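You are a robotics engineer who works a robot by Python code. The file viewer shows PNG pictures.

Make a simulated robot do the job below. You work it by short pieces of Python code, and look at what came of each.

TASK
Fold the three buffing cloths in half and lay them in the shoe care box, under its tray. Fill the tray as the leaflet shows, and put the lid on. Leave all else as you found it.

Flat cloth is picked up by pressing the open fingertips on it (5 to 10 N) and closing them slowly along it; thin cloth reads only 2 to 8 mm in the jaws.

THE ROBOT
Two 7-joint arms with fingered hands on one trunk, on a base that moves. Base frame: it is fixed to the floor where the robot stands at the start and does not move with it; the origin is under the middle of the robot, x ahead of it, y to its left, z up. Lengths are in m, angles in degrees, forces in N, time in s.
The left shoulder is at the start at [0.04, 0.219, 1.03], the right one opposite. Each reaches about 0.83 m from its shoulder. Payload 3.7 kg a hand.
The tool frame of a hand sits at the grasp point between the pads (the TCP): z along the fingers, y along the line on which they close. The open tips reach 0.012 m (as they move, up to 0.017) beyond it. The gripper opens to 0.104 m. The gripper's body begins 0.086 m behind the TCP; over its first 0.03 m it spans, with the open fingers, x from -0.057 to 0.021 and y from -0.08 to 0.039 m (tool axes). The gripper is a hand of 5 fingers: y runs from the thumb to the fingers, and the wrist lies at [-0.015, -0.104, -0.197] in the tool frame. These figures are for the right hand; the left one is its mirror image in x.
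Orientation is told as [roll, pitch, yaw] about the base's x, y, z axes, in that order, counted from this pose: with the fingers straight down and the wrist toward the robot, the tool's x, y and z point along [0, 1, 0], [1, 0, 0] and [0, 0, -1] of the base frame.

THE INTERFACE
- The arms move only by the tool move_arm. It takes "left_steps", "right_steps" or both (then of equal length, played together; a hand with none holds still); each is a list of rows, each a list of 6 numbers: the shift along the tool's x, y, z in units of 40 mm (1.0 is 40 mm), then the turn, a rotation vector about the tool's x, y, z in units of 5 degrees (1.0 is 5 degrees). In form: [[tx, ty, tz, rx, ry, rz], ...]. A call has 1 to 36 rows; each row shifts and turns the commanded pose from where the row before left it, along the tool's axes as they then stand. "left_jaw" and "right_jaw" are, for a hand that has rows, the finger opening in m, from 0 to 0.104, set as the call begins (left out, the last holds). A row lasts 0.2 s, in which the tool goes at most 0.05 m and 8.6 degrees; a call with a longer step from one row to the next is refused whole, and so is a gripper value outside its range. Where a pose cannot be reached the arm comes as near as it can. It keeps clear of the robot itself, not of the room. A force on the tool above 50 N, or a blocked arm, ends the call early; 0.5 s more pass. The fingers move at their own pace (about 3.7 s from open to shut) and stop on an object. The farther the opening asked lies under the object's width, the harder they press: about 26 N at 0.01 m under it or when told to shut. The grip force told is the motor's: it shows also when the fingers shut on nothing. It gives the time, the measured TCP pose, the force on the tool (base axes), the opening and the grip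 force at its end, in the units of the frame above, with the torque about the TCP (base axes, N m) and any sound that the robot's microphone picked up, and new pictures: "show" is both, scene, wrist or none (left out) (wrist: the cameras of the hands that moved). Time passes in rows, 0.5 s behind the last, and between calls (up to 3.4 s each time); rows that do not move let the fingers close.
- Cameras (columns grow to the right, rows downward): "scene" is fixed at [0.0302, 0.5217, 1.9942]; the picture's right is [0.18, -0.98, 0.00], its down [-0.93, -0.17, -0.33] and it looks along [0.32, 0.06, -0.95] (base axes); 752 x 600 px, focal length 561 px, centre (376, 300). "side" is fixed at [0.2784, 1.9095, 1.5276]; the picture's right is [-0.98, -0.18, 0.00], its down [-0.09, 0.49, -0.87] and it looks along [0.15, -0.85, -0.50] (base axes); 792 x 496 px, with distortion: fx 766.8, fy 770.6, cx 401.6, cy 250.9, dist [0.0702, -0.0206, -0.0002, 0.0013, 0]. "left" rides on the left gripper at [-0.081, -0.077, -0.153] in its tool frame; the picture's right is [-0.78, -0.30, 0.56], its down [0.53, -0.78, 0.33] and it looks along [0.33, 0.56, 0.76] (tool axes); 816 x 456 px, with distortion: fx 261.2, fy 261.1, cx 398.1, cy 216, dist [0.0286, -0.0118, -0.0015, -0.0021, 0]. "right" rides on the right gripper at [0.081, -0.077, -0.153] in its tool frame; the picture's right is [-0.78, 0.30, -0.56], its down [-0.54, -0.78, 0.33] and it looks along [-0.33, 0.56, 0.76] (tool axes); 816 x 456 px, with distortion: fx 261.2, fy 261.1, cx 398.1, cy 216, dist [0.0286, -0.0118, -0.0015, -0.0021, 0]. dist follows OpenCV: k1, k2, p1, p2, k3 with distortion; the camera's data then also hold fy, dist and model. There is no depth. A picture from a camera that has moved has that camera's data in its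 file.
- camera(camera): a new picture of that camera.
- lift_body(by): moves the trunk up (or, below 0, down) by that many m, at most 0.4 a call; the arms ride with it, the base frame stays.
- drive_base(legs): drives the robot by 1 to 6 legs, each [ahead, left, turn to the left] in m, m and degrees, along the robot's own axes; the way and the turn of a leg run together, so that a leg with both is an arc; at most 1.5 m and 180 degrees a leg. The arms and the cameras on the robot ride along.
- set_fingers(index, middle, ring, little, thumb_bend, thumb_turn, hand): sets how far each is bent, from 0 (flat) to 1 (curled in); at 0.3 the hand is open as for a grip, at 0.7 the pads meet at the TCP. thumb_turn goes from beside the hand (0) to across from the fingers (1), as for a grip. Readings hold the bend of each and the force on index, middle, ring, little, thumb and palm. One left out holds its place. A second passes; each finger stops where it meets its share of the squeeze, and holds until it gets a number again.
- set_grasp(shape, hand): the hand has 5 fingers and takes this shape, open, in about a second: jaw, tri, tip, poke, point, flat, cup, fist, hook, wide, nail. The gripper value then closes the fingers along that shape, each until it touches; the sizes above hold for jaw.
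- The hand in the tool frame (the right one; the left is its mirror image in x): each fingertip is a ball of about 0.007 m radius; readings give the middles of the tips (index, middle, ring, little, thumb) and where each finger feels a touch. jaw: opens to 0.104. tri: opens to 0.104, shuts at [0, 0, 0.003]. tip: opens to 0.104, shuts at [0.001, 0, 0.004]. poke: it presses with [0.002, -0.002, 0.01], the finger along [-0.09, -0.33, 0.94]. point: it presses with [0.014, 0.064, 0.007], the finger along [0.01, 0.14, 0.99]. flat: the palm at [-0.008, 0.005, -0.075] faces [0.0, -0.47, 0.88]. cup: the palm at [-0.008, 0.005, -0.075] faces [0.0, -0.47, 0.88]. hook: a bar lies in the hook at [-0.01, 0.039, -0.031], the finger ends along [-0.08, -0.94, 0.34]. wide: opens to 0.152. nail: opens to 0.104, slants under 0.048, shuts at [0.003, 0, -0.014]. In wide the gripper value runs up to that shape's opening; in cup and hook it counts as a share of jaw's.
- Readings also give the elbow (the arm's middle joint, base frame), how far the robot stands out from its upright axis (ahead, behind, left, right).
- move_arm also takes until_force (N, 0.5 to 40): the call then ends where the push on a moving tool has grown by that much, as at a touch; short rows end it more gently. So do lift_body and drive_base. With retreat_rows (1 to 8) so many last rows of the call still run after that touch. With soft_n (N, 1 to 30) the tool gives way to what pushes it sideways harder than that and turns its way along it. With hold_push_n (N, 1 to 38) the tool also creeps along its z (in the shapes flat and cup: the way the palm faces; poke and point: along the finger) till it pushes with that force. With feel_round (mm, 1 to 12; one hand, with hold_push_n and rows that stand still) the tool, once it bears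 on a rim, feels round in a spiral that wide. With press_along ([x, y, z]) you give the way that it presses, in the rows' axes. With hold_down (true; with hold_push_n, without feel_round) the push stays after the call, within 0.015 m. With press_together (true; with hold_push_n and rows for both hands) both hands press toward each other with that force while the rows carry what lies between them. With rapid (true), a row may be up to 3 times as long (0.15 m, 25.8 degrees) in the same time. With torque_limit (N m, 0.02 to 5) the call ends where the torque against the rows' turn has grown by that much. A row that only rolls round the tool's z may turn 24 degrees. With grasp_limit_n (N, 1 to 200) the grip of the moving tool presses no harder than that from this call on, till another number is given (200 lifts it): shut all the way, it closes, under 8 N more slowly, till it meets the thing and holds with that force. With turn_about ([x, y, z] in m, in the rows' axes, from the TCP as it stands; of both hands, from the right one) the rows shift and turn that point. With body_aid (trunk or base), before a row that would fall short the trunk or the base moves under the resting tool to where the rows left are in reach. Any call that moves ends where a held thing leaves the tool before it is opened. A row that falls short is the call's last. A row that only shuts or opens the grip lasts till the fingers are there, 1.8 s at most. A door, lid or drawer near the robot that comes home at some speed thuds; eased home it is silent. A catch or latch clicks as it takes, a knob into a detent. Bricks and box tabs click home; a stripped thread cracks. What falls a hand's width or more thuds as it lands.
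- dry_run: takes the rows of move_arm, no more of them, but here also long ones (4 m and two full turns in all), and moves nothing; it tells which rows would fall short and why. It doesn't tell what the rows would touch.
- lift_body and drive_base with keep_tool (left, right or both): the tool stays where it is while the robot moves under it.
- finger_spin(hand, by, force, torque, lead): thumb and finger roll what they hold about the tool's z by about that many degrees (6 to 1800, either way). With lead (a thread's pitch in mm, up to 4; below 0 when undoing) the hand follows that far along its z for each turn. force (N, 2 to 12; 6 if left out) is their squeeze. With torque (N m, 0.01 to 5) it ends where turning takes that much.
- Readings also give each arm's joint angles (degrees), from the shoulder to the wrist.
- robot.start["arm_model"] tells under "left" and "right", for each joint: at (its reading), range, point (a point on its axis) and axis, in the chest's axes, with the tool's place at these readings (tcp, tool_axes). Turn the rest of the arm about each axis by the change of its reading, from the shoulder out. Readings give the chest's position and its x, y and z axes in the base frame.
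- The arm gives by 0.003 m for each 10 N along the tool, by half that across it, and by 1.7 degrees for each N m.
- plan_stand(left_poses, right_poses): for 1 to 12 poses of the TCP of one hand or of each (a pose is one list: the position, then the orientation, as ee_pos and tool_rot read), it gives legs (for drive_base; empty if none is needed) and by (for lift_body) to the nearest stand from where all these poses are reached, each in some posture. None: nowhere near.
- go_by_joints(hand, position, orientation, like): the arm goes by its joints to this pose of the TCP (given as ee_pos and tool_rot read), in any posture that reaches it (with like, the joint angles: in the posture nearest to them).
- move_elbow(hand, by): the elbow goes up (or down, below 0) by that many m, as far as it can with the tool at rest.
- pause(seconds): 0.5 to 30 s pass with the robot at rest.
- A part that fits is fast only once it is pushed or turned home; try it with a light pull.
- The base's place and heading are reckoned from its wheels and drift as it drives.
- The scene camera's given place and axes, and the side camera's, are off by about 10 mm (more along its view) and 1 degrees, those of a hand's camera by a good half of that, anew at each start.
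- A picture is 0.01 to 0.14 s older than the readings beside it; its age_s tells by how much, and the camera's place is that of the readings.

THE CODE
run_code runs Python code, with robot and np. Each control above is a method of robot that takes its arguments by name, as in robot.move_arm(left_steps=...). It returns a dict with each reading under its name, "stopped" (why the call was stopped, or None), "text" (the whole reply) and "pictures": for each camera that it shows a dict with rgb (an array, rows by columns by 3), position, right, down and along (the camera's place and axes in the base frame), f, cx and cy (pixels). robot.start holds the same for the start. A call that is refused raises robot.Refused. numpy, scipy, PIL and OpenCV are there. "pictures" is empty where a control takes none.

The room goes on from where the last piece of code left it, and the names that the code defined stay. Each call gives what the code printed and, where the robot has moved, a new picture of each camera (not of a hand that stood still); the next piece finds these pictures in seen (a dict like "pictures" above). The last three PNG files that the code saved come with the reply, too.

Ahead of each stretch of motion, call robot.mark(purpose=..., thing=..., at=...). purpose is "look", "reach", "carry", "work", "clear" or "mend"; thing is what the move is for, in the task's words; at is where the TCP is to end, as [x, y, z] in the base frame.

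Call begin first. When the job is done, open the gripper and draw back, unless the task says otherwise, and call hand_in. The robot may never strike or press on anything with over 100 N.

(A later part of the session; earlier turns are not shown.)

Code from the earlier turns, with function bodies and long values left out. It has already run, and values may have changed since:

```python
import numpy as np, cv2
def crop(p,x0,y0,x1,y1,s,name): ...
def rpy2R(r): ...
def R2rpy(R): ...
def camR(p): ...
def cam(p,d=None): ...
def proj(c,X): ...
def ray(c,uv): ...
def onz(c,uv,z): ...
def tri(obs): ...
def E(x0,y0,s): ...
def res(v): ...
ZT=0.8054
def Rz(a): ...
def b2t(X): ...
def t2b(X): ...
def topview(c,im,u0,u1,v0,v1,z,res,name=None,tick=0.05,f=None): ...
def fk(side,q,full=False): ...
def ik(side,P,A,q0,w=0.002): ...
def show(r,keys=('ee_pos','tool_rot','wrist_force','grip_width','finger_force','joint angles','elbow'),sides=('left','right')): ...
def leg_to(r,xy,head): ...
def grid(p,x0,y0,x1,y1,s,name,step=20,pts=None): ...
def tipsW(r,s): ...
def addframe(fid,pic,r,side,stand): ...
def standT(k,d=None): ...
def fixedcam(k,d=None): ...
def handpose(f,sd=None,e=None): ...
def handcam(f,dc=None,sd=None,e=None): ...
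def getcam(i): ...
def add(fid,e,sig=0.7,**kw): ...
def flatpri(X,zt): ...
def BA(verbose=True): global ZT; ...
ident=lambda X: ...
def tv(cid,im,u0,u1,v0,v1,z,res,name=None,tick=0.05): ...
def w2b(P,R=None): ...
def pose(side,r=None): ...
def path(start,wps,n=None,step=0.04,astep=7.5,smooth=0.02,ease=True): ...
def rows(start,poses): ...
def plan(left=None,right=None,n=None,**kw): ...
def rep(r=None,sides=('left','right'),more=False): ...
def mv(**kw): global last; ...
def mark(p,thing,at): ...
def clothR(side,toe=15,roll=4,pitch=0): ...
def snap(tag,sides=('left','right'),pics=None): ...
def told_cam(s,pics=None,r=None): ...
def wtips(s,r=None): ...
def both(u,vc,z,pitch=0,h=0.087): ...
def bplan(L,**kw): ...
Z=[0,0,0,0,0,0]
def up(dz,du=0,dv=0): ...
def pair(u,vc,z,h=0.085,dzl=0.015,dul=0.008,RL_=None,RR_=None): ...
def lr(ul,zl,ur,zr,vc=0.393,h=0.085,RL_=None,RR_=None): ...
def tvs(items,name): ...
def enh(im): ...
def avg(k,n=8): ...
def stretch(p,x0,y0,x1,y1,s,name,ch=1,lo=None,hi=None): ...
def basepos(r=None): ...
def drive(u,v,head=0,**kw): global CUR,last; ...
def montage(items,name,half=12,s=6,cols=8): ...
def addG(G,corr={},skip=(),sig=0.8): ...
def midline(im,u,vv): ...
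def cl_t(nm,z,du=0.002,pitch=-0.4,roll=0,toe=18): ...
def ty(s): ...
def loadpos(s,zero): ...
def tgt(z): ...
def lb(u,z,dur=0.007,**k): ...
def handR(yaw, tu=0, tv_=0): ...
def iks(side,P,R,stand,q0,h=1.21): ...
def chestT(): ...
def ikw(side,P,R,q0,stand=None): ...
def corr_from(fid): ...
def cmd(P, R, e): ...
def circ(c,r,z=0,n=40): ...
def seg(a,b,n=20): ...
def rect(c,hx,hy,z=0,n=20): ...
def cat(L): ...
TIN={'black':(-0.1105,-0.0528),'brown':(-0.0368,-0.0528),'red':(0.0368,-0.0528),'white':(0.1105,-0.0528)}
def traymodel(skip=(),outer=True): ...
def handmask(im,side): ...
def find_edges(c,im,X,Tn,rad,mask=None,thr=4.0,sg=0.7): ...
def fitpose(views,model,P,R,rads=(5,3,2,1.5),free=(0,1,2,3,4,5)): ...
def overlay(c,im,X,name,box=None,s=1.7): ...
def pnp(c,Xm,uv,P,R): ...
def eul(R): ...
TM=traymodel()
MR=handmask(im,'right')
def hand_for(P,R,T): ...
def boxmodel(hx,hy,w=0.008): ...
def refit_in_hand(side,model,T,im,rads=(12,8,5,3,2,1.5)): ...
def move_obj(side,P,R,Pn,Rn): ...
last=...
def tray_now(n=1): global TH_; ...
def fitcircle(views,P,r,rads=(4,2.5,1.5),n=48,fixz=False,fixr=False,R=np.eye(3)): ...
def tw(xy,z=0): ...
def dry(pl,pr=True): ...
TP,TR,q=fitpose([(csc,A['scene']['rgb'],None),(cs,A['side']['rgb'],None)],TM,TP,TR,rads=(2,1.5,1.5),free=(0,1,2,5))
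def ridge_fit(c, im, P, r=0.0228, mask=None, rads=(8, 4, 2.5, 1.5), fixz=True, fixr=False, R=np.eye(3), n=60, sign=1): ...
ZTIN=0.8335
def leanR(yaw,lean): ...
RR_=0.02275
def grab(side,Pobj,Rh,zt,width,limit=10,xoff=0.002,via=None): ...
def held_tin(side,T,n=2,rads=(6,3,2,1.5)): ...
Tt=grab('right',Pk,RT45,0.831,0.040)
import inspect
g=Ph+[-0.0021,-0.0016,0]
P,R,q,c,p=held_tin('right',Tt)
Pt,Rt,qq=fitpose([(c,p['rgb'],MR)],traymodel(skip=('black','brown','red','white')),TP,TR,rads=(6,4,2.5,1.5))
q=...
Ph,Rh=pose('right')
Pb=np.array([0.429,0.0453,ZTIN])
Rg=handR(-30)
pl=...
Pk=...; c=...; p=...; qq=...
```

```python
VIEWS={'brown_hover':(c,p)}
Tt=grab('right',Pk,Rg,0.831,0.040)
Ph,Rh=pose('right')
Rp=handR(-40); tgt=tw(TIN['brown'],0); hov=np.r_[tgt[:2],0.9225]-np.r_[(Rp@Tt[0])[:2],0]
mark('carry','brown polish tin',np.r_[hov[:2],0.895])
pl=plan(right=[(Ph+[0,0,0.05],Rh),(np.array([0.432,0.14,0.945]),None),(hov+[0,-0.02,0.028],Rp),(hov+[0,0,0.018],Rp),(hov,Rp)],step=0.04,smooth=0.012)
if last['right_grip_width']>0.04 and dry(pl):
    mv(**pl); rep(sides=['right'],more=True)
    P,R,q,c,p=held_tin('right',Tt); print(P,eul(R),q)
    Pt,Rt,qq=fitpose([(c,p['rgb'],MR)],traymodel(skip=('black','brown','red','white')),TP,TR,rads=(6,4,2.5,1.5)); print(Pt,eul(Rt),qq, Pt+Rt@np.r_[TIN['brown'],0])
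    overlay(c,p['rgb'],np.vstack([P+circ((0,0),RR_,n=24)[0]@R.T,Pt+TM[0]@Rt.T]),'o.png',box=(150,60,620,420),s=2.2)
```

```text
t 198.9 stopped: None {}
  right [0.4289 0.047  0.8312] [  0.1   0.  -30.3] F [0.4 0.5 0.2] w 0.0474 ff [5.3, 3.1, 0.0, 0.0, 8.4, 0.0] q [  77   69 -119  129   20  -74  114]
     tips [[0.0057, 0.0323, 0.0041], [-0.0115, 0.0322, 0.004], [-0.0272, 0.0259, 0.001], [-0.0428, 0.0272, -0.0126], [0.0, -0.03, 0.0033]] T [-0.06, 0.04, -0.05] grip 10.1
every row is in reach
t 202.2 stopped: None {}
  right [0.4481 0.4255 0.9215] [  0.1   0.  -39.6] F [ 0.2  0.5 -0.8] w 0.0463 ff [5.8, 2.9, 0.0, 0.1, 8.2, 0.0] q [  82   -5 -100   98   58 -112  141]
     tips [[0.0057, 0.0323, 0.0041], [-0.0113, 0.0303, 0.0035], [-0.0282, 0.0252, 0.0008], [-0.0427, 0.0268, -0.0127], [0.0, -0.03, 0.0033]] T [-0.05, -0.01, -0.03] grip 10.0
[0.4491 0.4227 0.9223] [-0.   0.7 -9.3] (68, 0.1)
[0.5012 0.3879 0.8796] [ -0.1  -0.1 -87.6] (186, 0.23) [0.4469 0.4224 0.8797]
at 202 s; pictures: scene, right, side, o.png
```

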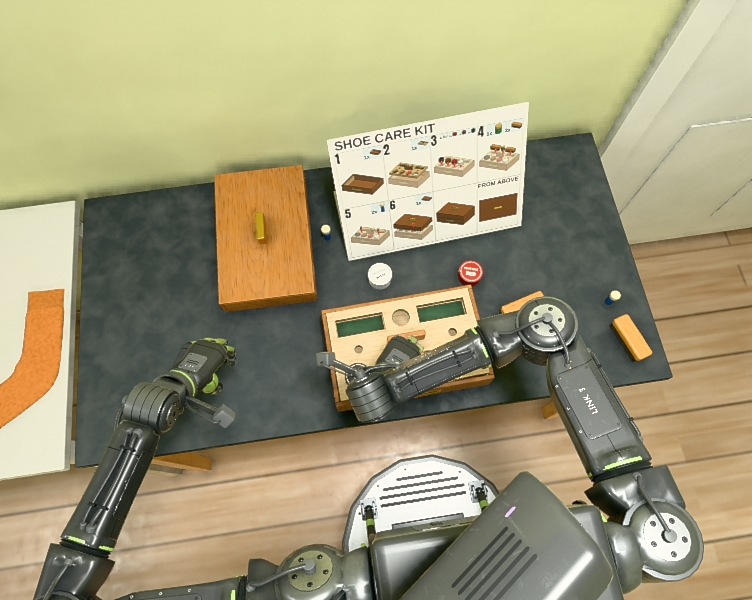

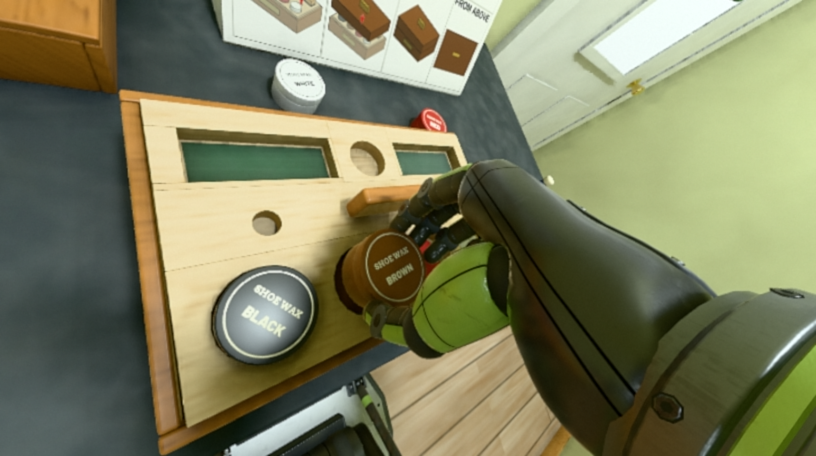

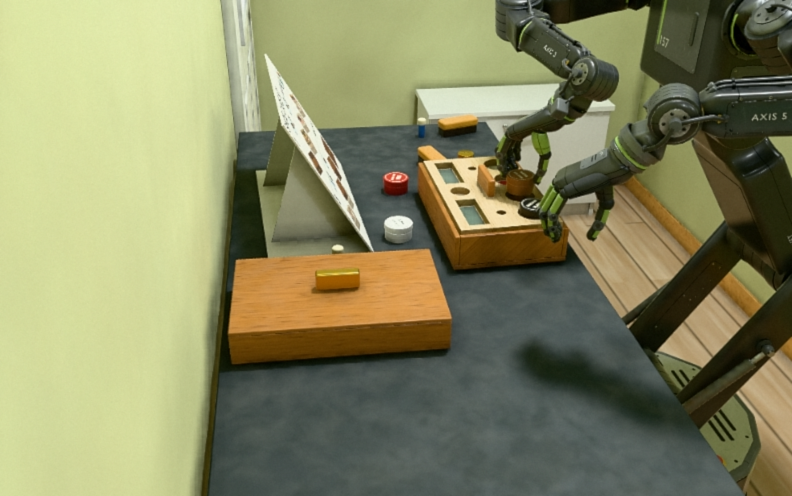

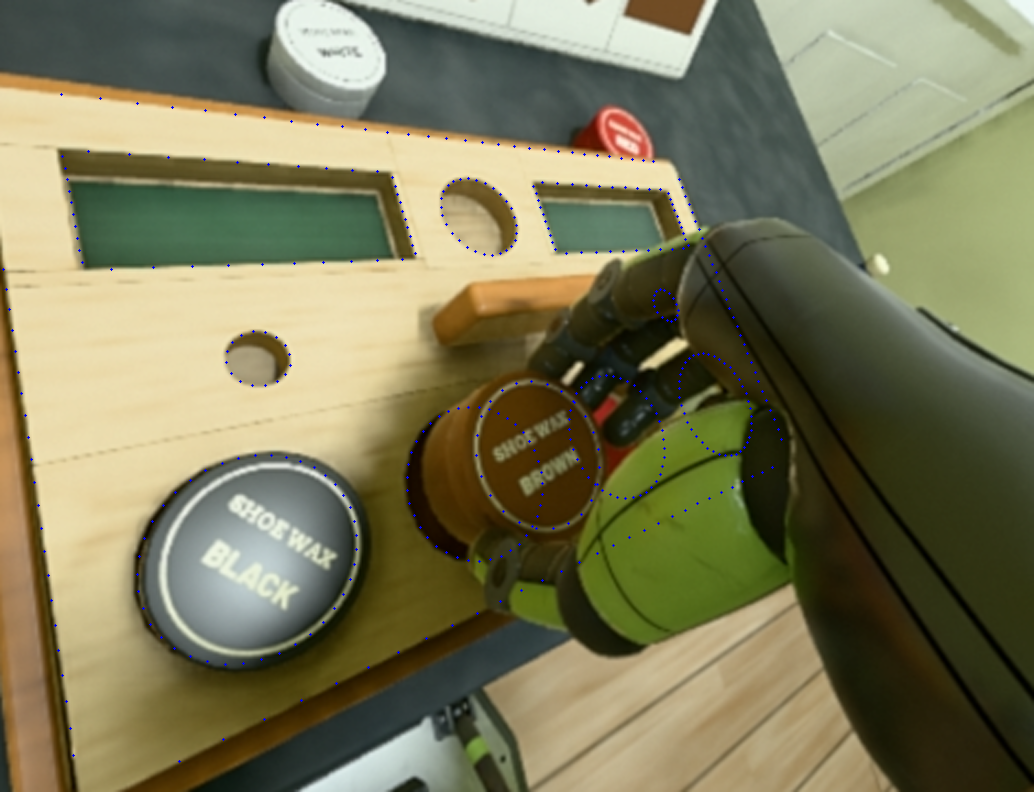

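```python
VIEWS['brown_pocket']=(c,p)
def seat(side,P,R,pk,h,zend,name,f=2.5):
    Ph,Rh=pose(side); mid=P-R[:,2]*np.sign(R[2,2])*h*0.8; d=np.r_[(pk-mid)[:2],0]; g=Ph+d; print('shift',d)
    mv(**plan(**{side:[(g+[0,0,-0.004],Rh),(np.r_[g[:2],zend],Rh)]},step=0.005,smooth=0.001),until_force=f); rep(sides=[side],more=True)
seat('right',P,R,Pt+Rt@np.r_[TIN['brown'],0],0.032,0.889,'brown')
P,R,q,c,p=held_tin('right',Tt); print(P,eul(R),q)
```

```text
shift [-0.0019 -0.0003  0.    ]
t 204.4 stopped: stopped in row 9 (right hand): the force on the tool changed by as much as was asked; the commanded pose now lies on the row's line, as far along as the tool got {}
  right [0.4459 0.4253 0.8954] [ -0.1   0.  -39.7] F [ 0.7  0.2 -0.2] w 0.0465 ff [5.8, 3.3, 0.0, 0.1, 8.3, 0.0] q [  76   -5 -100   96   52 -112  140]
     tips [[0.0057, 0.0323, 0.0041], [-0.0116, 0.0308, 0.0033], [-0.0282, 0.0252, 0.0008], [-0.0427, 0.0268, -0.0127], [0.0, -0.03, 0.0033]] T [-0.05, 0.03, -0.05] grip 10.3
[0.447  0.4225 0.8962] [-0.1  0.4 -9.4] (68, 0.1)
at 204 s; pictures: scene, right, side
```

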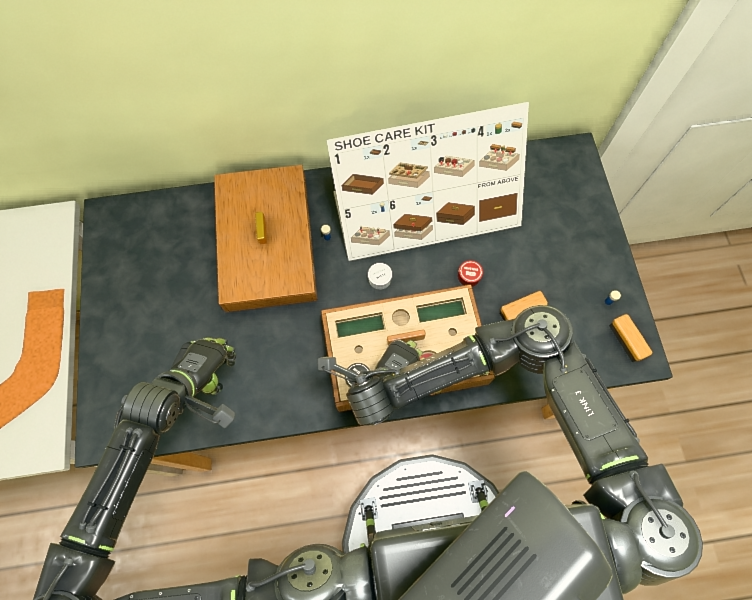

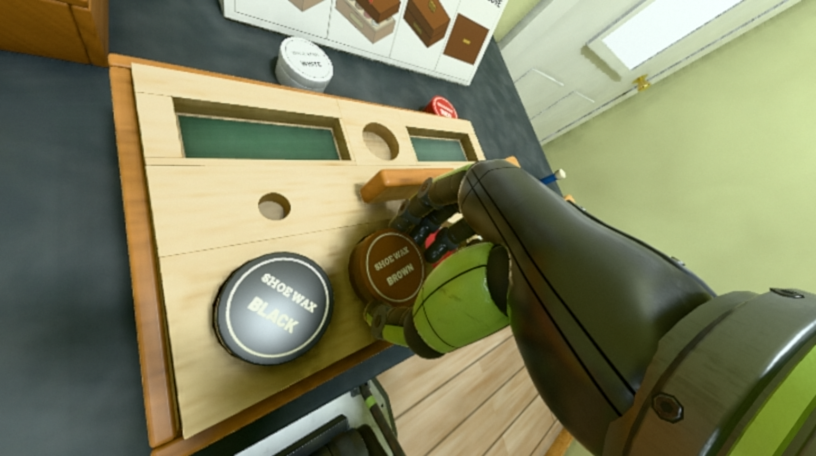

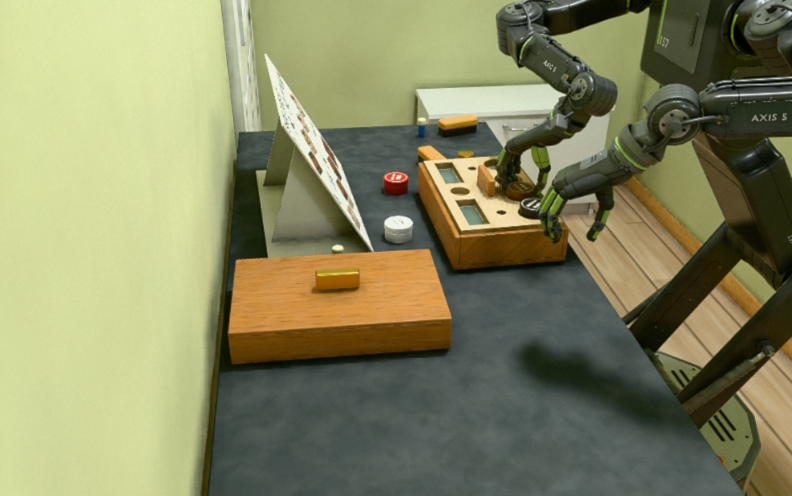

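```python
Ph,Rh=pose('right')
Pb=np.array([0.6575,0.2115,ZTIN]); Rg=handR(25)
W=[(Ph+[0,0,0.03],Rh),(Ph+[0,-0.01,0.06],Rh),(np.array([0.62,0.23,0.96]),Rg),(np.r_[Pb[:2],0.935],Rg),(np.r_[Pb[:2],0.885],Rg)]
pl=plan(right=W,step=0.04,smooth=0.015)
if dry(plan(right=W+[(np.r_[Pb[:2],0.831],Rg)])):
    mark('clear','brown polish tin',Ph+[0,0,0.05])
    mv(right_steps=[Z]*2,right_jaw=0.058); rep(sides=['right'])
    mark('reach','red polish tin',np.r_[Pb[:2],0.831])
    mv(**plan(right=W,step=0.04,smooth=0.015)); rep(sides=['right'])
    p=avg('right',2); c=told_cam('right',{'right':p}); VIEWS['red_hover']=(c,p)
    Pk,rk,qq=ridge_fit(c,p['rgbf'],Pb,r=RR_,fixr=True,mask=MR); print(Pk,rk,qq)
    overlay(c,p['rgb'],Pk+circ((0,0),RR_,n=24)[0],'o.png',box=(250,130,560,380),s=3)
```

```text
every row is in reach
t 205.6 stopped: None {}
  right [0.4457 0.4254 0.8955] [ -0.1   0.  -39.7] F [0.6 0.2 0. ] w 0.0576 ff [0.0, 0.0, 0.1, 0.0, 0.0, 0.0] q [  76   -5 -100   96   52 -112  140]
t 209.1 stopped: None {}
  right [0.6577 0.2106 0.8852] [-0.4  0.  24.8] F [0.5 0.  0. ] w 0.0579 ff [0.0, 0.0, 0.1, 0.1, 0.0, 0.1] q [  85   37 -107   82   67  -37   35]
[0.6578 0.213  0.8335] 0.02275 (34, 0.1)
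at 209 s; pictures: scene, right, side, o.png
```

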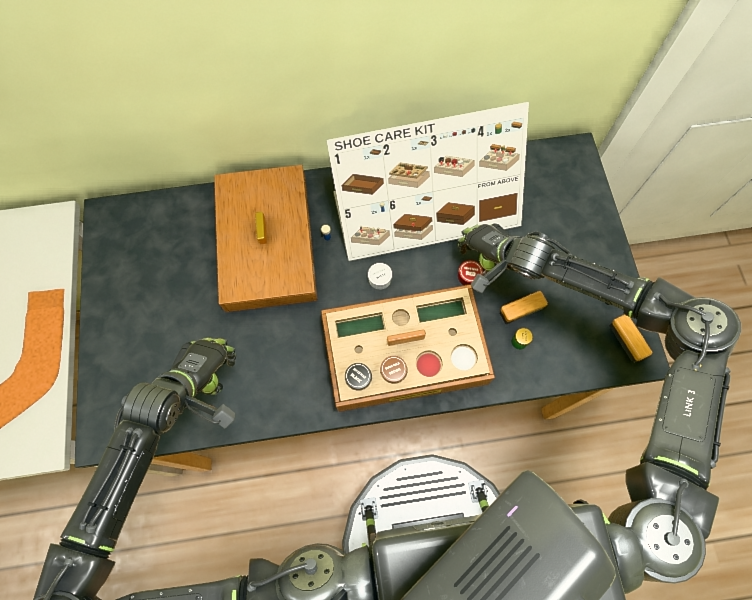

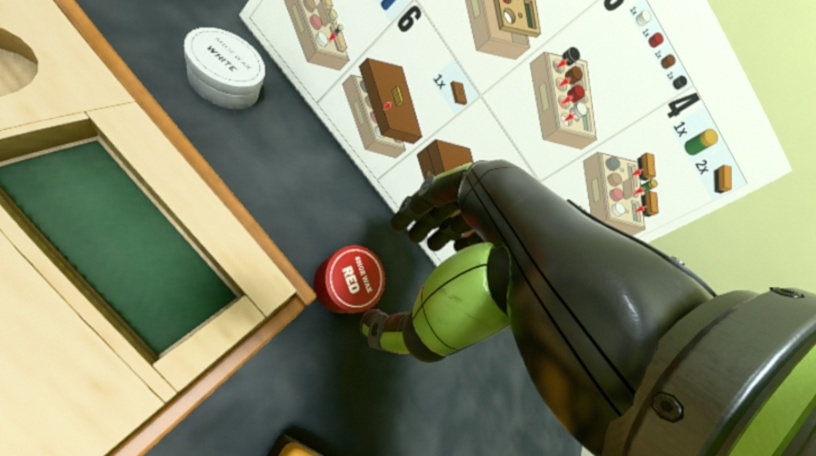

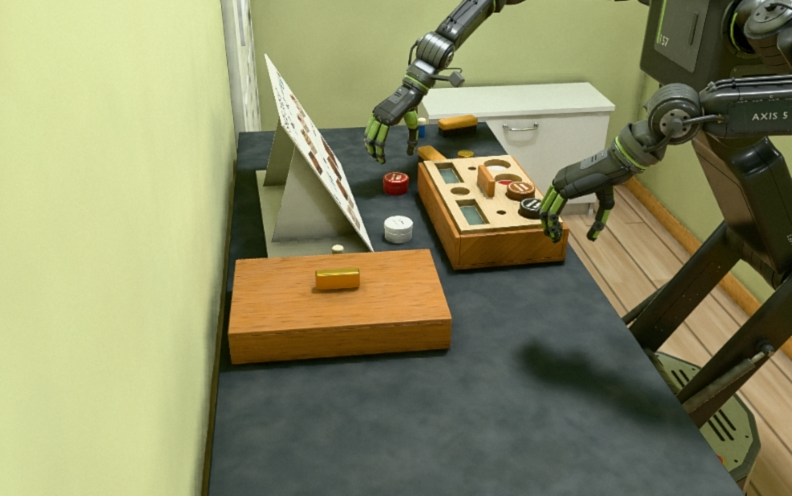

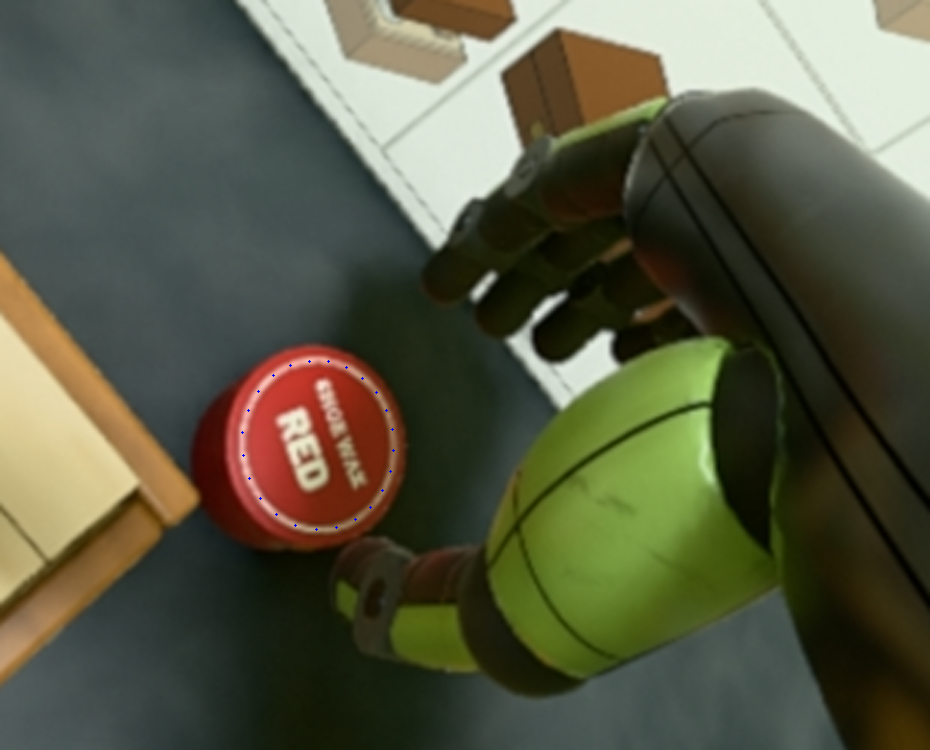

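```python
def grab(side,Pobj,Rh,zt,width,limit=10,xoff=0.002,via=None,jaw=None,yoff=0):
    sg=1 if side=='right' else -1
    g=np.r_[Pobj[:2],zt]+Rh@[sg*xoff,yoff,0]
    W=([] if via is None else via)+[(g,Rh)]
    mv(**plan(**{side:W},step=0.02,smooth=0.008),**({} if jaw is None else {side+'_jaw':jaw}))
    assert last['stopped'] is None, last['stopped']
    mv(**{side+'_steps':[Z]*2,side+'_jaw':width},grasp_limit_n=limit); rep(sides=[side],more=True)
    Ph,Rh=pose(side); return Rh.T@(np.array(Pobj)-Ph),Rh.T
Tt=grab('right',Pk,Rg,0.831,0.040,jaw=0.066)
Ph,Rh=pose('right')
Rp=handR(-28); tgt=tw(TIN['red'],0); hov=np.r_[tgt[:2],0.9225]-np.r_[(Rp@Tt[0])[:2],0]+[-0.0015,0,0]
mark('carry','red polish tin',np.r_[hov[:2],0.895])
pl=plan(right=[(Ph+[0,0,0.06],Rh),(Ph+[-0.01,0,0.115],Rh),(hov+[0.01,-0.02,0.03],Rp),(hov+[0,0,0.018],Rp),(hov,Rp)],step=0.04,smooth=0.012)
if last['right_grip_width']>0.04 and dry(pl):
    mv(**pl); rep(sides=['right'],more=True)
    P,R,q,c,p=held_tin('right',Tt); print(P,eul(R),q)
    Pt,Rt,qq=fitpose([(c,p['rgb'],MR)],traymodel(skip=('black','brown','red','white')),TP,TR,rads=(6,4,2.5,1.5)); print(Pt,eul(Rt),qq, Pt+Rt@np.r_[TIN['red'],0])
    overlay(c,p['rgb'],np.vstack([P+circ((0,0),RR_,n=24)[0]@R.T,Pt+TM[0]@Rt.T]),'o.png',box=(100,60,570,420),s=2.2)
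```

```text
t 211.8 stopped: None {}
  right [0.6568 0.2152 0.8304] [ 0.1 -0.2 25.1] F [0.4 0.5 0.3] w 0.0471 ff [5.2, 3.3, 0.0, 0.1, 8.8, 0.0] q [  80   34 -109   77   63  -31   37]
     tips [[0.0062, 0.0303, 0.0043], [-0.013, 0.0316, 0.0034], [-0.0276, 0.0258, 0.0008], [-0.0431, 0.0289, -0.0117], [0.0003, -0.0314, 0.0031]] T [-0.08, 0.01, -0.02] grip 9.4
every row is in reach
t 215.0 stopped: None {}
  right [0.4513 0.3509 0.9241] [ -0.2   0.2 -28.4] F [ 0.2  0.2 -0.9] w 0.0468 ff [5.3, 3.2, 0.0, 0.1, 8.7, 0.0] q [  88   10 -105  116   56 -103  135]
     tips [[0.0062, 0.0303, 0.0043], [-0.013, 0.0316, 0.0034], [-0.0276, 0.0258, 0.0008], [-0.0431, 0.0289, -0.0117], [0.0003, -0.0314, 0.0031]] T [-0.01, 0.0, -0.02] grip 9.9
[0.4512 0.3474 0.9273] [ -0.1   0.3 -53.5] (62, 0.08)
[0.5008 0.388  0.8798] [  0.4   0.  -87.6] (163, 0.23) [0.4496 0.349  0.8794]
at 215 s; pictures: scene, right, side, o.png
```

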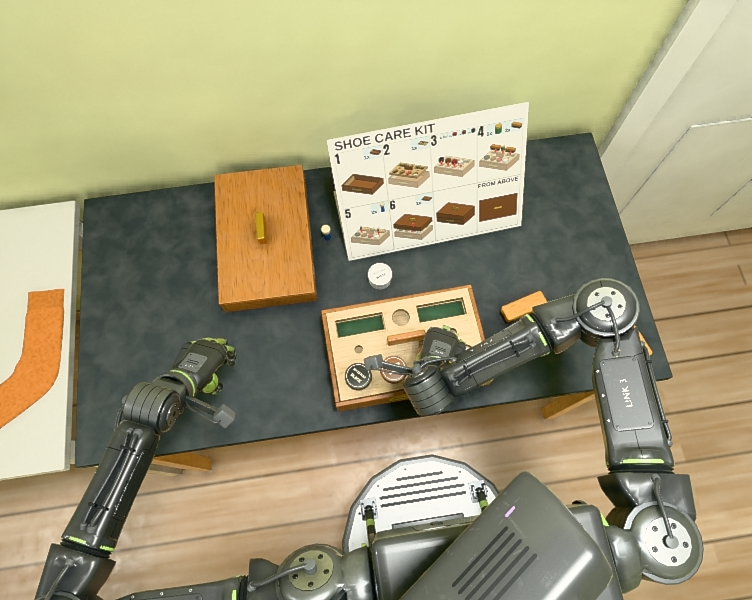

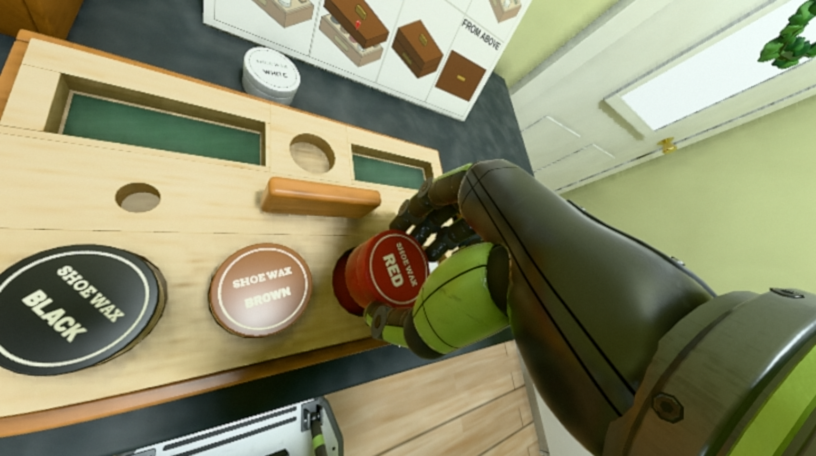

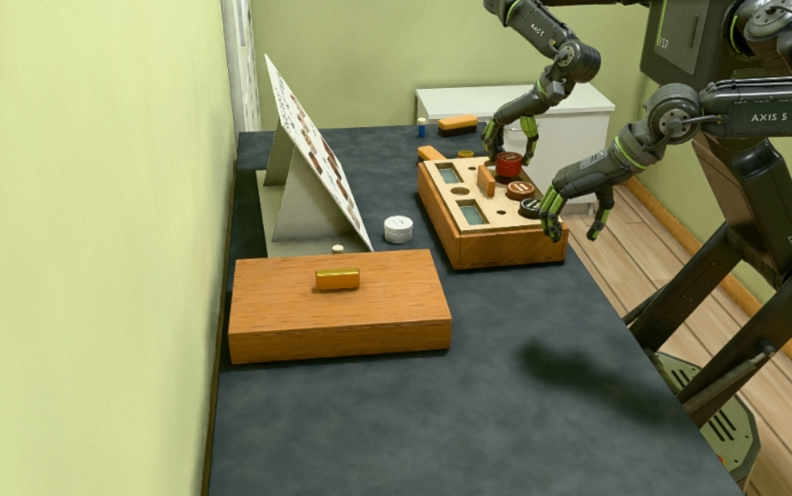

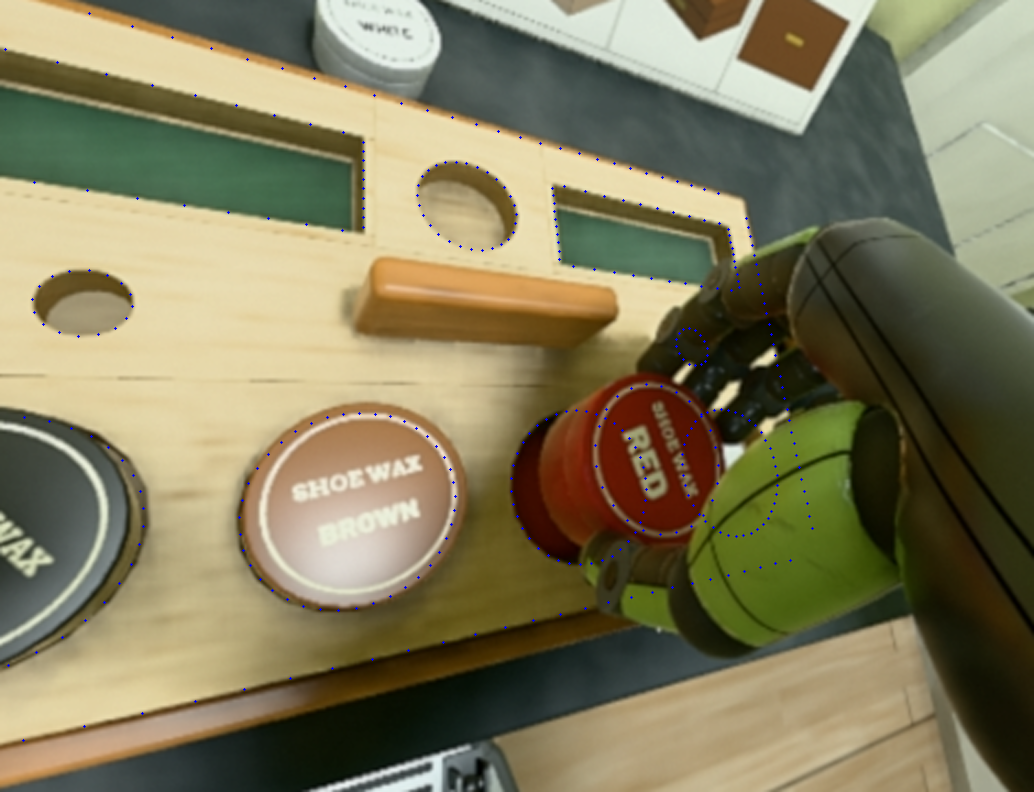

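```python
VIEWS['red_pocket']=(c,p)
seat('right',P,R,Pt+Rt@np.r_[TIN['red'],0],0.032,0.888,'red')
P,R,q,c,p=held_tin('right',Tt); print(P,eul(R),q)
Pb=np.array([0.682,0.416,ZTIN])
for k in ('red_hover','brown_pocket','red_pocket'):
    c_,p_=VIEWS[k]; print(k,fitcircle([(c_,p_['rgb'],MR)],Pb,0.026,fixz=True,fixr=True), ridge_fit(c_,p_['rgbf'],Pb,r=RR_,fixr=True,sign=-1,rads=(4,2.5,1.5)))
for yaw in (-20,-10,0,10,20):
    q,e,ea,_=ikw('right',np.r_[Pb[:2],0.831],handR(yaw),last['right_joint angles']); print(yaw,np.round(q),round(e,4),round(ea,2))
```

```text
shift [-0.0015  0.0015  0.    ]
t 217.5 stopped: stopped in row 10 (right hand): the force on the tool changed by as much as was asked; the commanded pose now lies on the row's line, as far along as the tool got {}
  right [0.4493 0.3536 0.8928] [ -0.2   0.3 -28.3] F [0.  0.4 0.7] w 0.0467 ff [4.8, 4.3, 0.0, 0.0, 8.8, 0.0] q [  85    9 -108  113   52 -102  136]
     tips [[0.0062, 0.0303, 0.0043], [-0.0114, 0.0312, 0.0025], [-0.0276, 0.0258, 0.0008], [-0.0431, 0.0289, -0.0117], [-0.0025, -0.0315, 0.0033]] T [-0.05, -0.03, -0.03] grip 10.1
[0.449  0.3494 0.8964] [ -0.3   0.  -53.4] (65, 0.08)
red_hover (array([0.6819, 0.4187, 0.8335]), np.float64(0.026), (47, 0.92)) (array([0.6834, 0.4191, 0.8335]), np.float64(0.02275), (48, 0.11))
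brown_pocket (array([0.6793, 0.4172, 0.8335]), np.float64(0.026), (48, 0.44)) (array([0.6808, 0.4158, 0.8335]), np.float64(0.02275), (31, 0.15))
red_pocket (array([0.6793, 0.4167, 0.8335]), np.float64(0.026), (48, 0.43)) (array([0.6807, 0.4158, 0.8335]), np.float64(0.02275), (38, 0.13))
-20 [  76.  -12. -108.   38.   53.  -64.   89.] 0.0 0.01
-10 [  77.   -8. -109.   45.   53.  -58.   83.] 0.0 0.01
0 [  78.   -5. -110.   49.   54.  -52.   75.] 0.0 0.01
10 [  79.   -2. -110.   51.   57.  -46.   65.] 0.0 0.01
20 [  78.    0. -108.   52.   61.  -40.   51.] 0.0 0.01
at 218 s; pictures: scene, right, side
```

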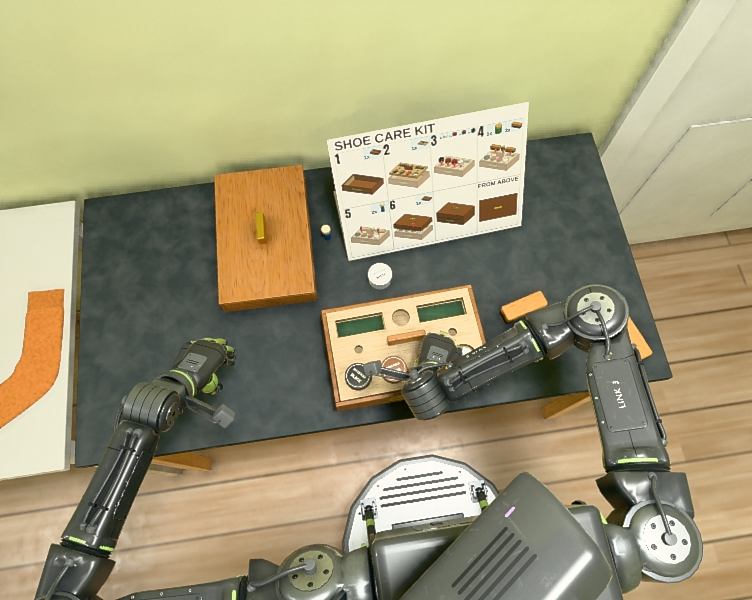

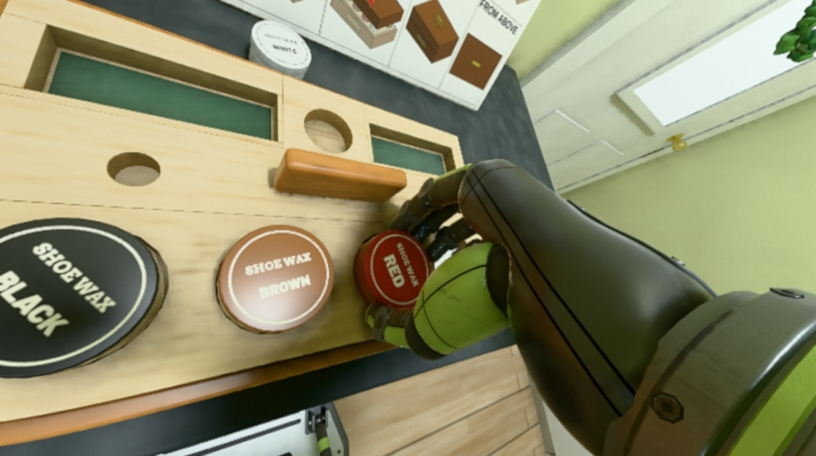

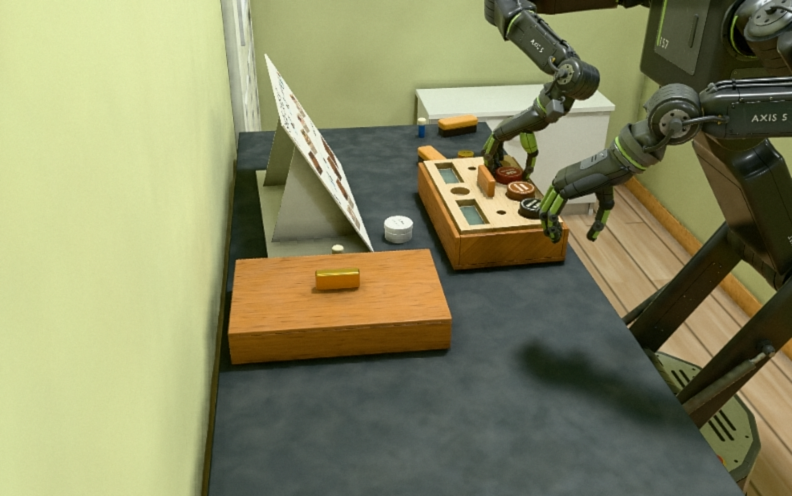

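```python
Ph,Rh=pose('right')
Pb=np.array([0.6815,0.4165,ZTIN]); Rg=handR(5)
W=[(Ph+[0,0,0.03],Rh),(Ph+[0.01,0,0.06],Rh),(np.array([0.655,0.41,0.955]),Rg),(np.r_[Pb[:2],0.93],Rg),(np.r_[Pb[:2],0.885],Rg)]
if dry(plan(right=W+[(np.r_[Pb[:2],0.831],Rg)])):
    mark('clear','red polish tin',Ph+[0,0,0.05])
    mv(right_steps=[Z]*2,right_jaw=0.060); rep(sides=['right'])
    mark('reach','white polish tin',np.r_[Pb[:2],0.831])
    mv(**plan(right=W,step=0.04,smooth=0.015),right_jaw=0.066); rep(sides=['right'])
    p=avg('right',2); c=told_cam('right',{'right':p}); VIEWS['white_hover']=(c,p)
    Pk,rk,qq=ridge_fit(c,p['rgbf'],Pb,r=RR_,fixr=True,mask=MR,sign=-1,rads=(5,3,2,1.5)); print(Pk,rk,qq)
    overlay(c,p['rgb'],Pk+circ((0,0),RR_,n=24)[0],'o.png',box=(250,130,560,380),s=3)
```

```text
every row is in reach
t 218.7 stopped: None {}
  right [0.4492 0.3535 0.8925] [ -0.2   0.3 -28.3] F [0.3 0.2 0. ] w 0.0601 ff [0.0, 0.0, 0.0, 0.0, 0.0, 0.0] q [  85    9 -108  113   52 -101  136]
t 221.4 stopped: None {}
  right [0.6819 0.4176 0.8848] [ 0.2 -0.2  5.3] F [0.3 0.1 0.5] w 0.0654 ff [0.1, 0.1, 0.0, 0.0, 0.1, 0.0] q [  82    1 -104   59   55  -56   69]
[0.682  0.4172 0.8335] 0.02275 (32, 0.09)
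at 221 s; pictures: scene, right, side, o.png
```

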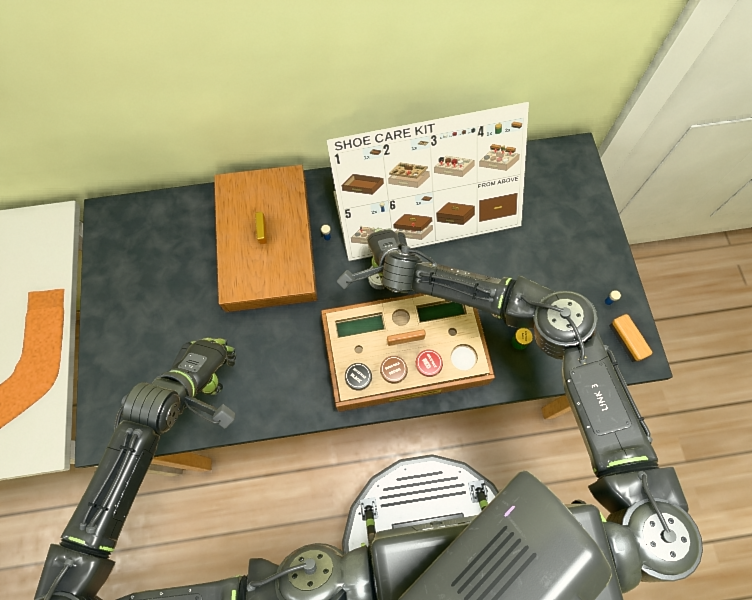

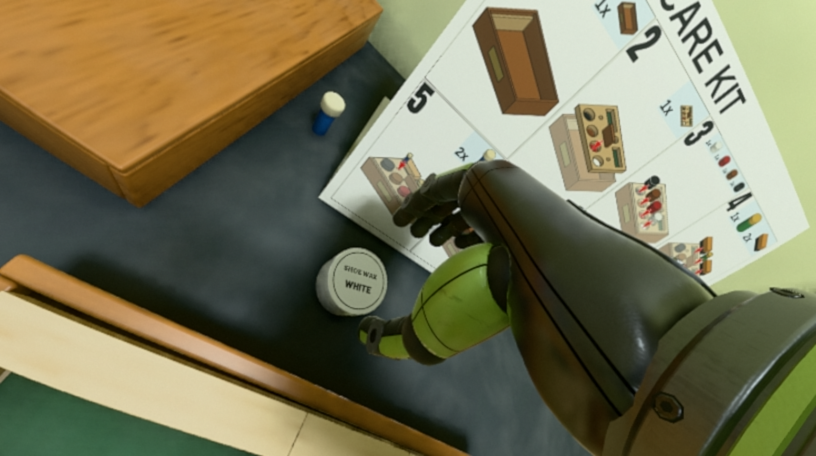

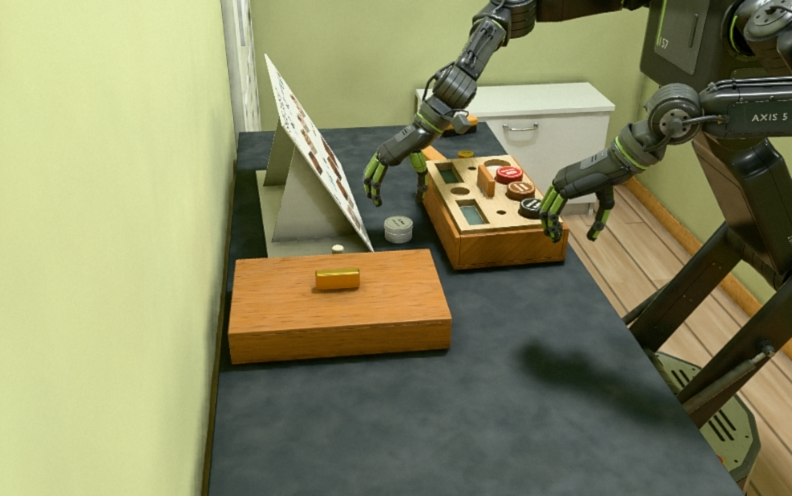

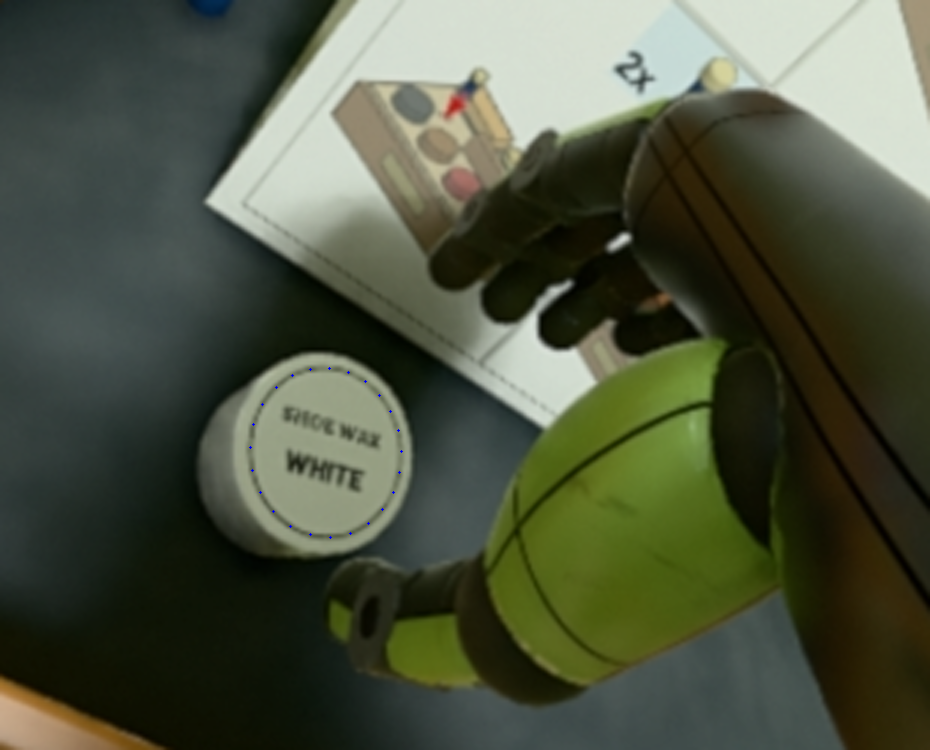

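```python
src=inspect.getsource(held_tin).replace("rads=(6,3,2,1.5)):","rads=(6,3,2,1.5),sign=1):").replace("g=gaussian_filter(","g=sign*gaussian_filter(")
exec(src)
Tt=grab('right',Pk,Rg,0.831,0.040)
Ph,Rh=pose('right')
Rp=handR(-10); tgt=tw(TIN['white'],0); hov=np.r_[tgt[:2],0.9215]-np.r_[(Rp@Tt[0])[:2],0]+[-0.0025,0.0005,0]
mark('carry','white polish tin',np.r_[hov[:2],0.894])
pl=plan(right=[(Ph+[0,0,0.07],Rh),(Ph+[-0.02,-0.02,0.125],Rh),(hov+[0.03,0.01,0.035],Rp),(hov+[0,0,0.02],Rp),(hov,Rp)],step=0.04,smooth=0.012)
if last['right_grip_width']>0.04 and dry(pl):
    mv(**pl); rep(sides=['right'],more=True)
    P,R,q,c,p=held_tin('right',Tt,sign=-1); print(P,eul(R),q)
    Pt,Rt,qq=fitpose([(c,p['rgb'],MR)],traymodel(skip=('black','brown','red','white')),TP,TR,rads=(6,4,2.5,1.5)); print(Pt,eul(Rt),qq, Pt+Rt@np.r_[TIN['white'],0])
    overlay(c,p['rgb'],np.vstack([P+circ((0,0),RR_,n=24)[0]@R.T,Pt+TM[0]@Rt.T]),'o.png',box=(100,30,570,390),s=2.2)
```

```text
t 223.8 stopped: None {}
  right [0.6819 0.4184 0.8313] [ 0.2 -0.1  4.6] F [ 1.  -0.   0.5] w 0.0467 ff [6.0, 3.4, 0.0, 0.0, 8.6, 0.0] q [  76   -2 -104   51   51  -51   70]
     tips [[0.0063, 0.0321, 0.0038], [-0.0111, 0.0323, 0.0039], [-0.0282, 0.0261, -0.0007], [-0.0427, 0.028, -0.0119], [0.0006, -0.0307, 0.0035]] T [-0.03, 0.0, -0.01] grip 10.5
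every row is in reach
t 226.7 stopped: None {}
  right [0.452  0.2773 0.9233] [ -0.2  -0.1 -10. ] F [ 0.2 -0.1 -0.6] w 0.0461 ff [5.8, 2.8, 0.0, 0.0, 8.5, 0.1] q [  83   32 -102  130   40  -95  111]
     tips [[0.0061, 0.031, 0.004], [-0.0106, 0.0315, 0.0042], [-0.0282, 0.0261, -0.0007], [-0.0427, 0.028, -0.0119], [0.0006, -0.0307, 0.0035]] T [0.0, 0.04, 0.01] grip 9.7
[0.4531 0.2752 0.9255] [  1.    0.8 -14.6] (70, 0.11)
[0.5015 0.3874 0.8798] [  0.4   0.1 -87.7] (169, 0.01) [0.4532 0.2749 0.8793]
at 227 s; pictures: scene, right, side, o.png
```

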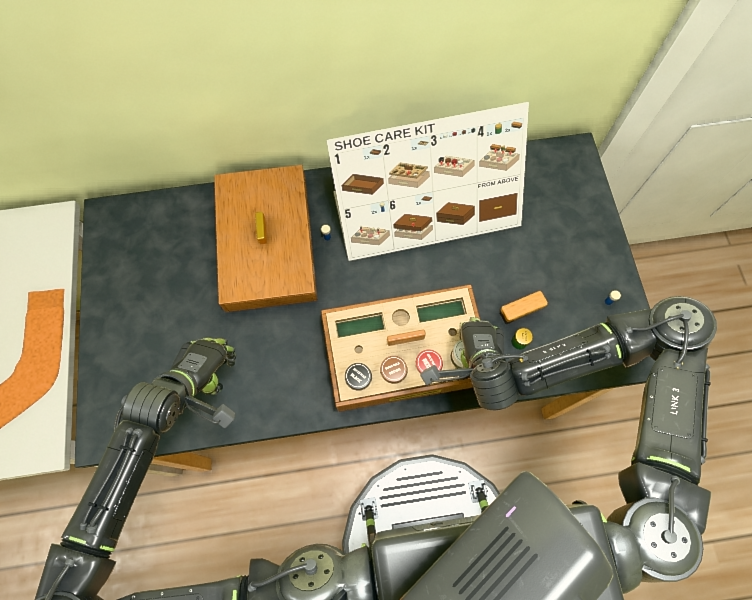

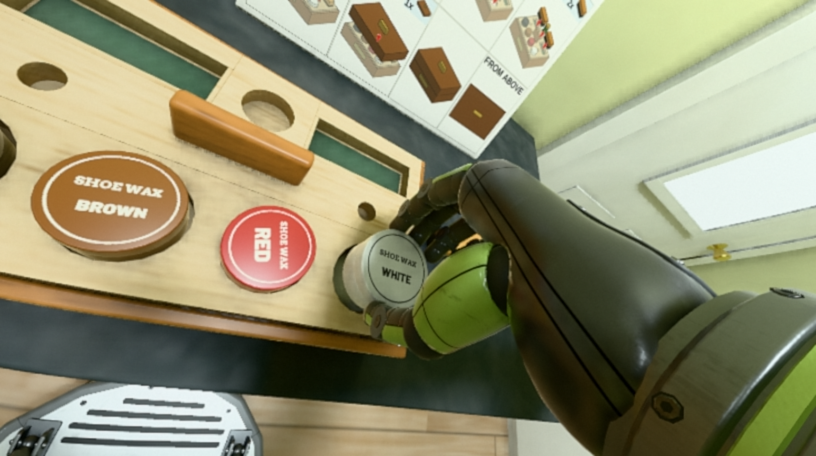

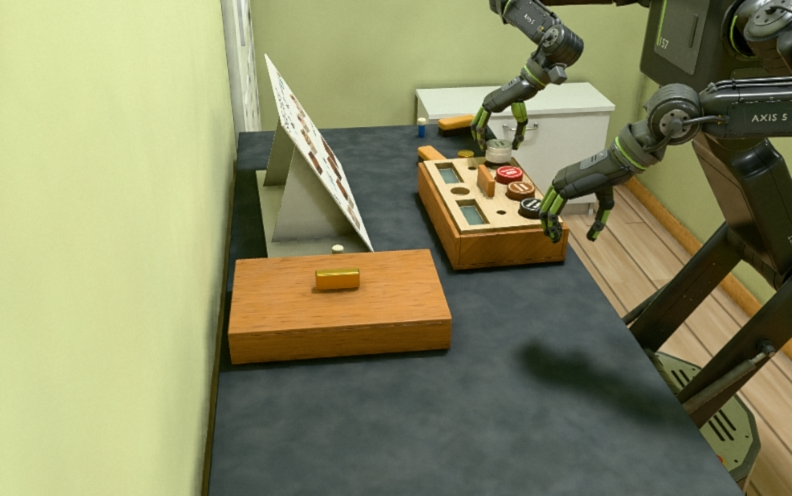

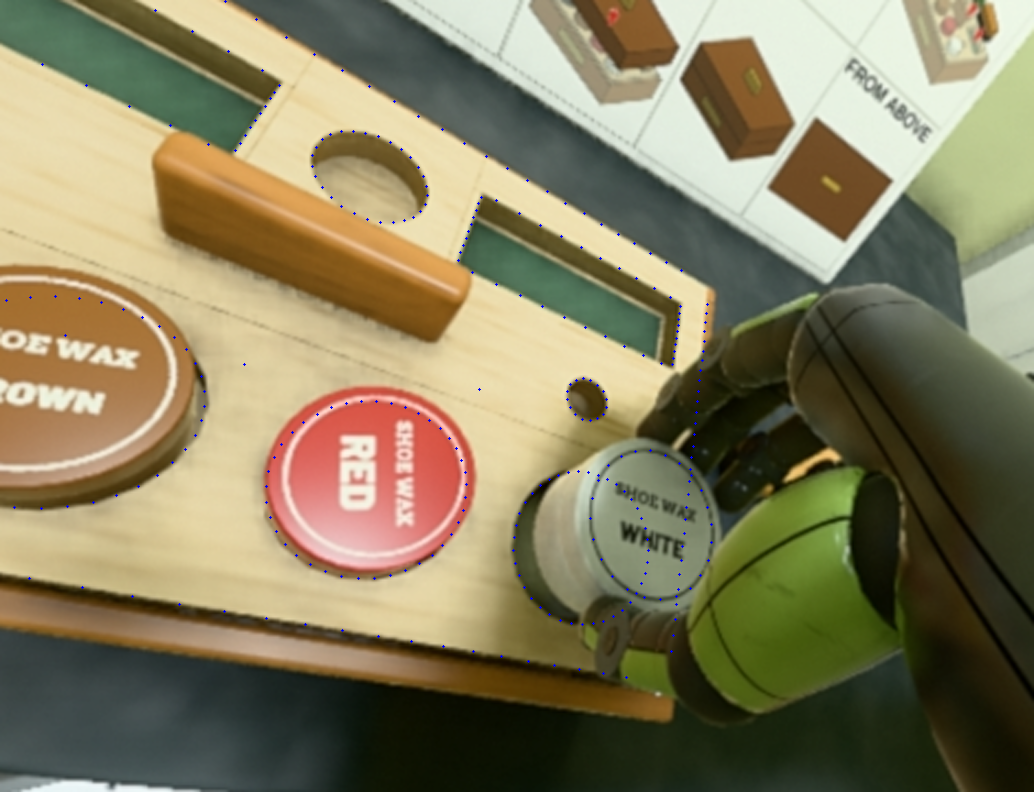

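```python
VIEWS['white_pocket']=(c,p)
seat('right',P,R,Pt+Rt@np.r_[TIN['white'],0],0.032,0.888,'white')
P,R,q,c,p=held_tin('right',Tt,sign=-1); print(P,eul(R),q)
cb,pb=VIEWS['brown_hover']
Pj,rj,qq=fitcircle([(cb,pb['rgb'],MR)],[0.4867,0.1324,0.847],0.0177,fixz=True); print(Pj,rj,qq)
X=np.vstack([Pj+circ((0,0),rj,n=24)[0], np.r_[Pj[:2],ZT]+circ((0,0),0.0165,n=24)[0]])
overlay(cb,pb['rgb'],X,'o.png',box=(170,80,350,250),s=6)
```

```text
shift [ 0.0004 -0.0009  0.    ]
t 229.1 stopped: stopped in row 10 (right hand): the force on the tool changed by as much as was asked; the commanded pose now lies on the row's line, as far along as the tool got {}
  right [0.4526 0.277  0.8942] [ -0.2   0.  -10. ] F [-0.1  0.4  0.5] w 0.0461 ff [6.1, 2.9, 0.1, 0.0, 9.2, 0.0] q [  80   32 -106  128   36  -93  112]
     tips [[0.0061, 0.031, 0.004], [-0.0106, 0.0315, 0.0042], [-0.0282, 0.0261, -0.0007], [-0.0427, 0.028, -0.0119], [0.0006, -0.0307, 0.0035]] T [-0.05, 0.02, -0.03] grip 10.1
[0.4532 0.275  0.8967] [  0.9   0.5 -14.6] (68, 0.09)
[0.486  0.1323 0.847 ] 0.017634862396740784 (48, 0.02)
at 229 s; pictures: scene, right, side, o.png
```

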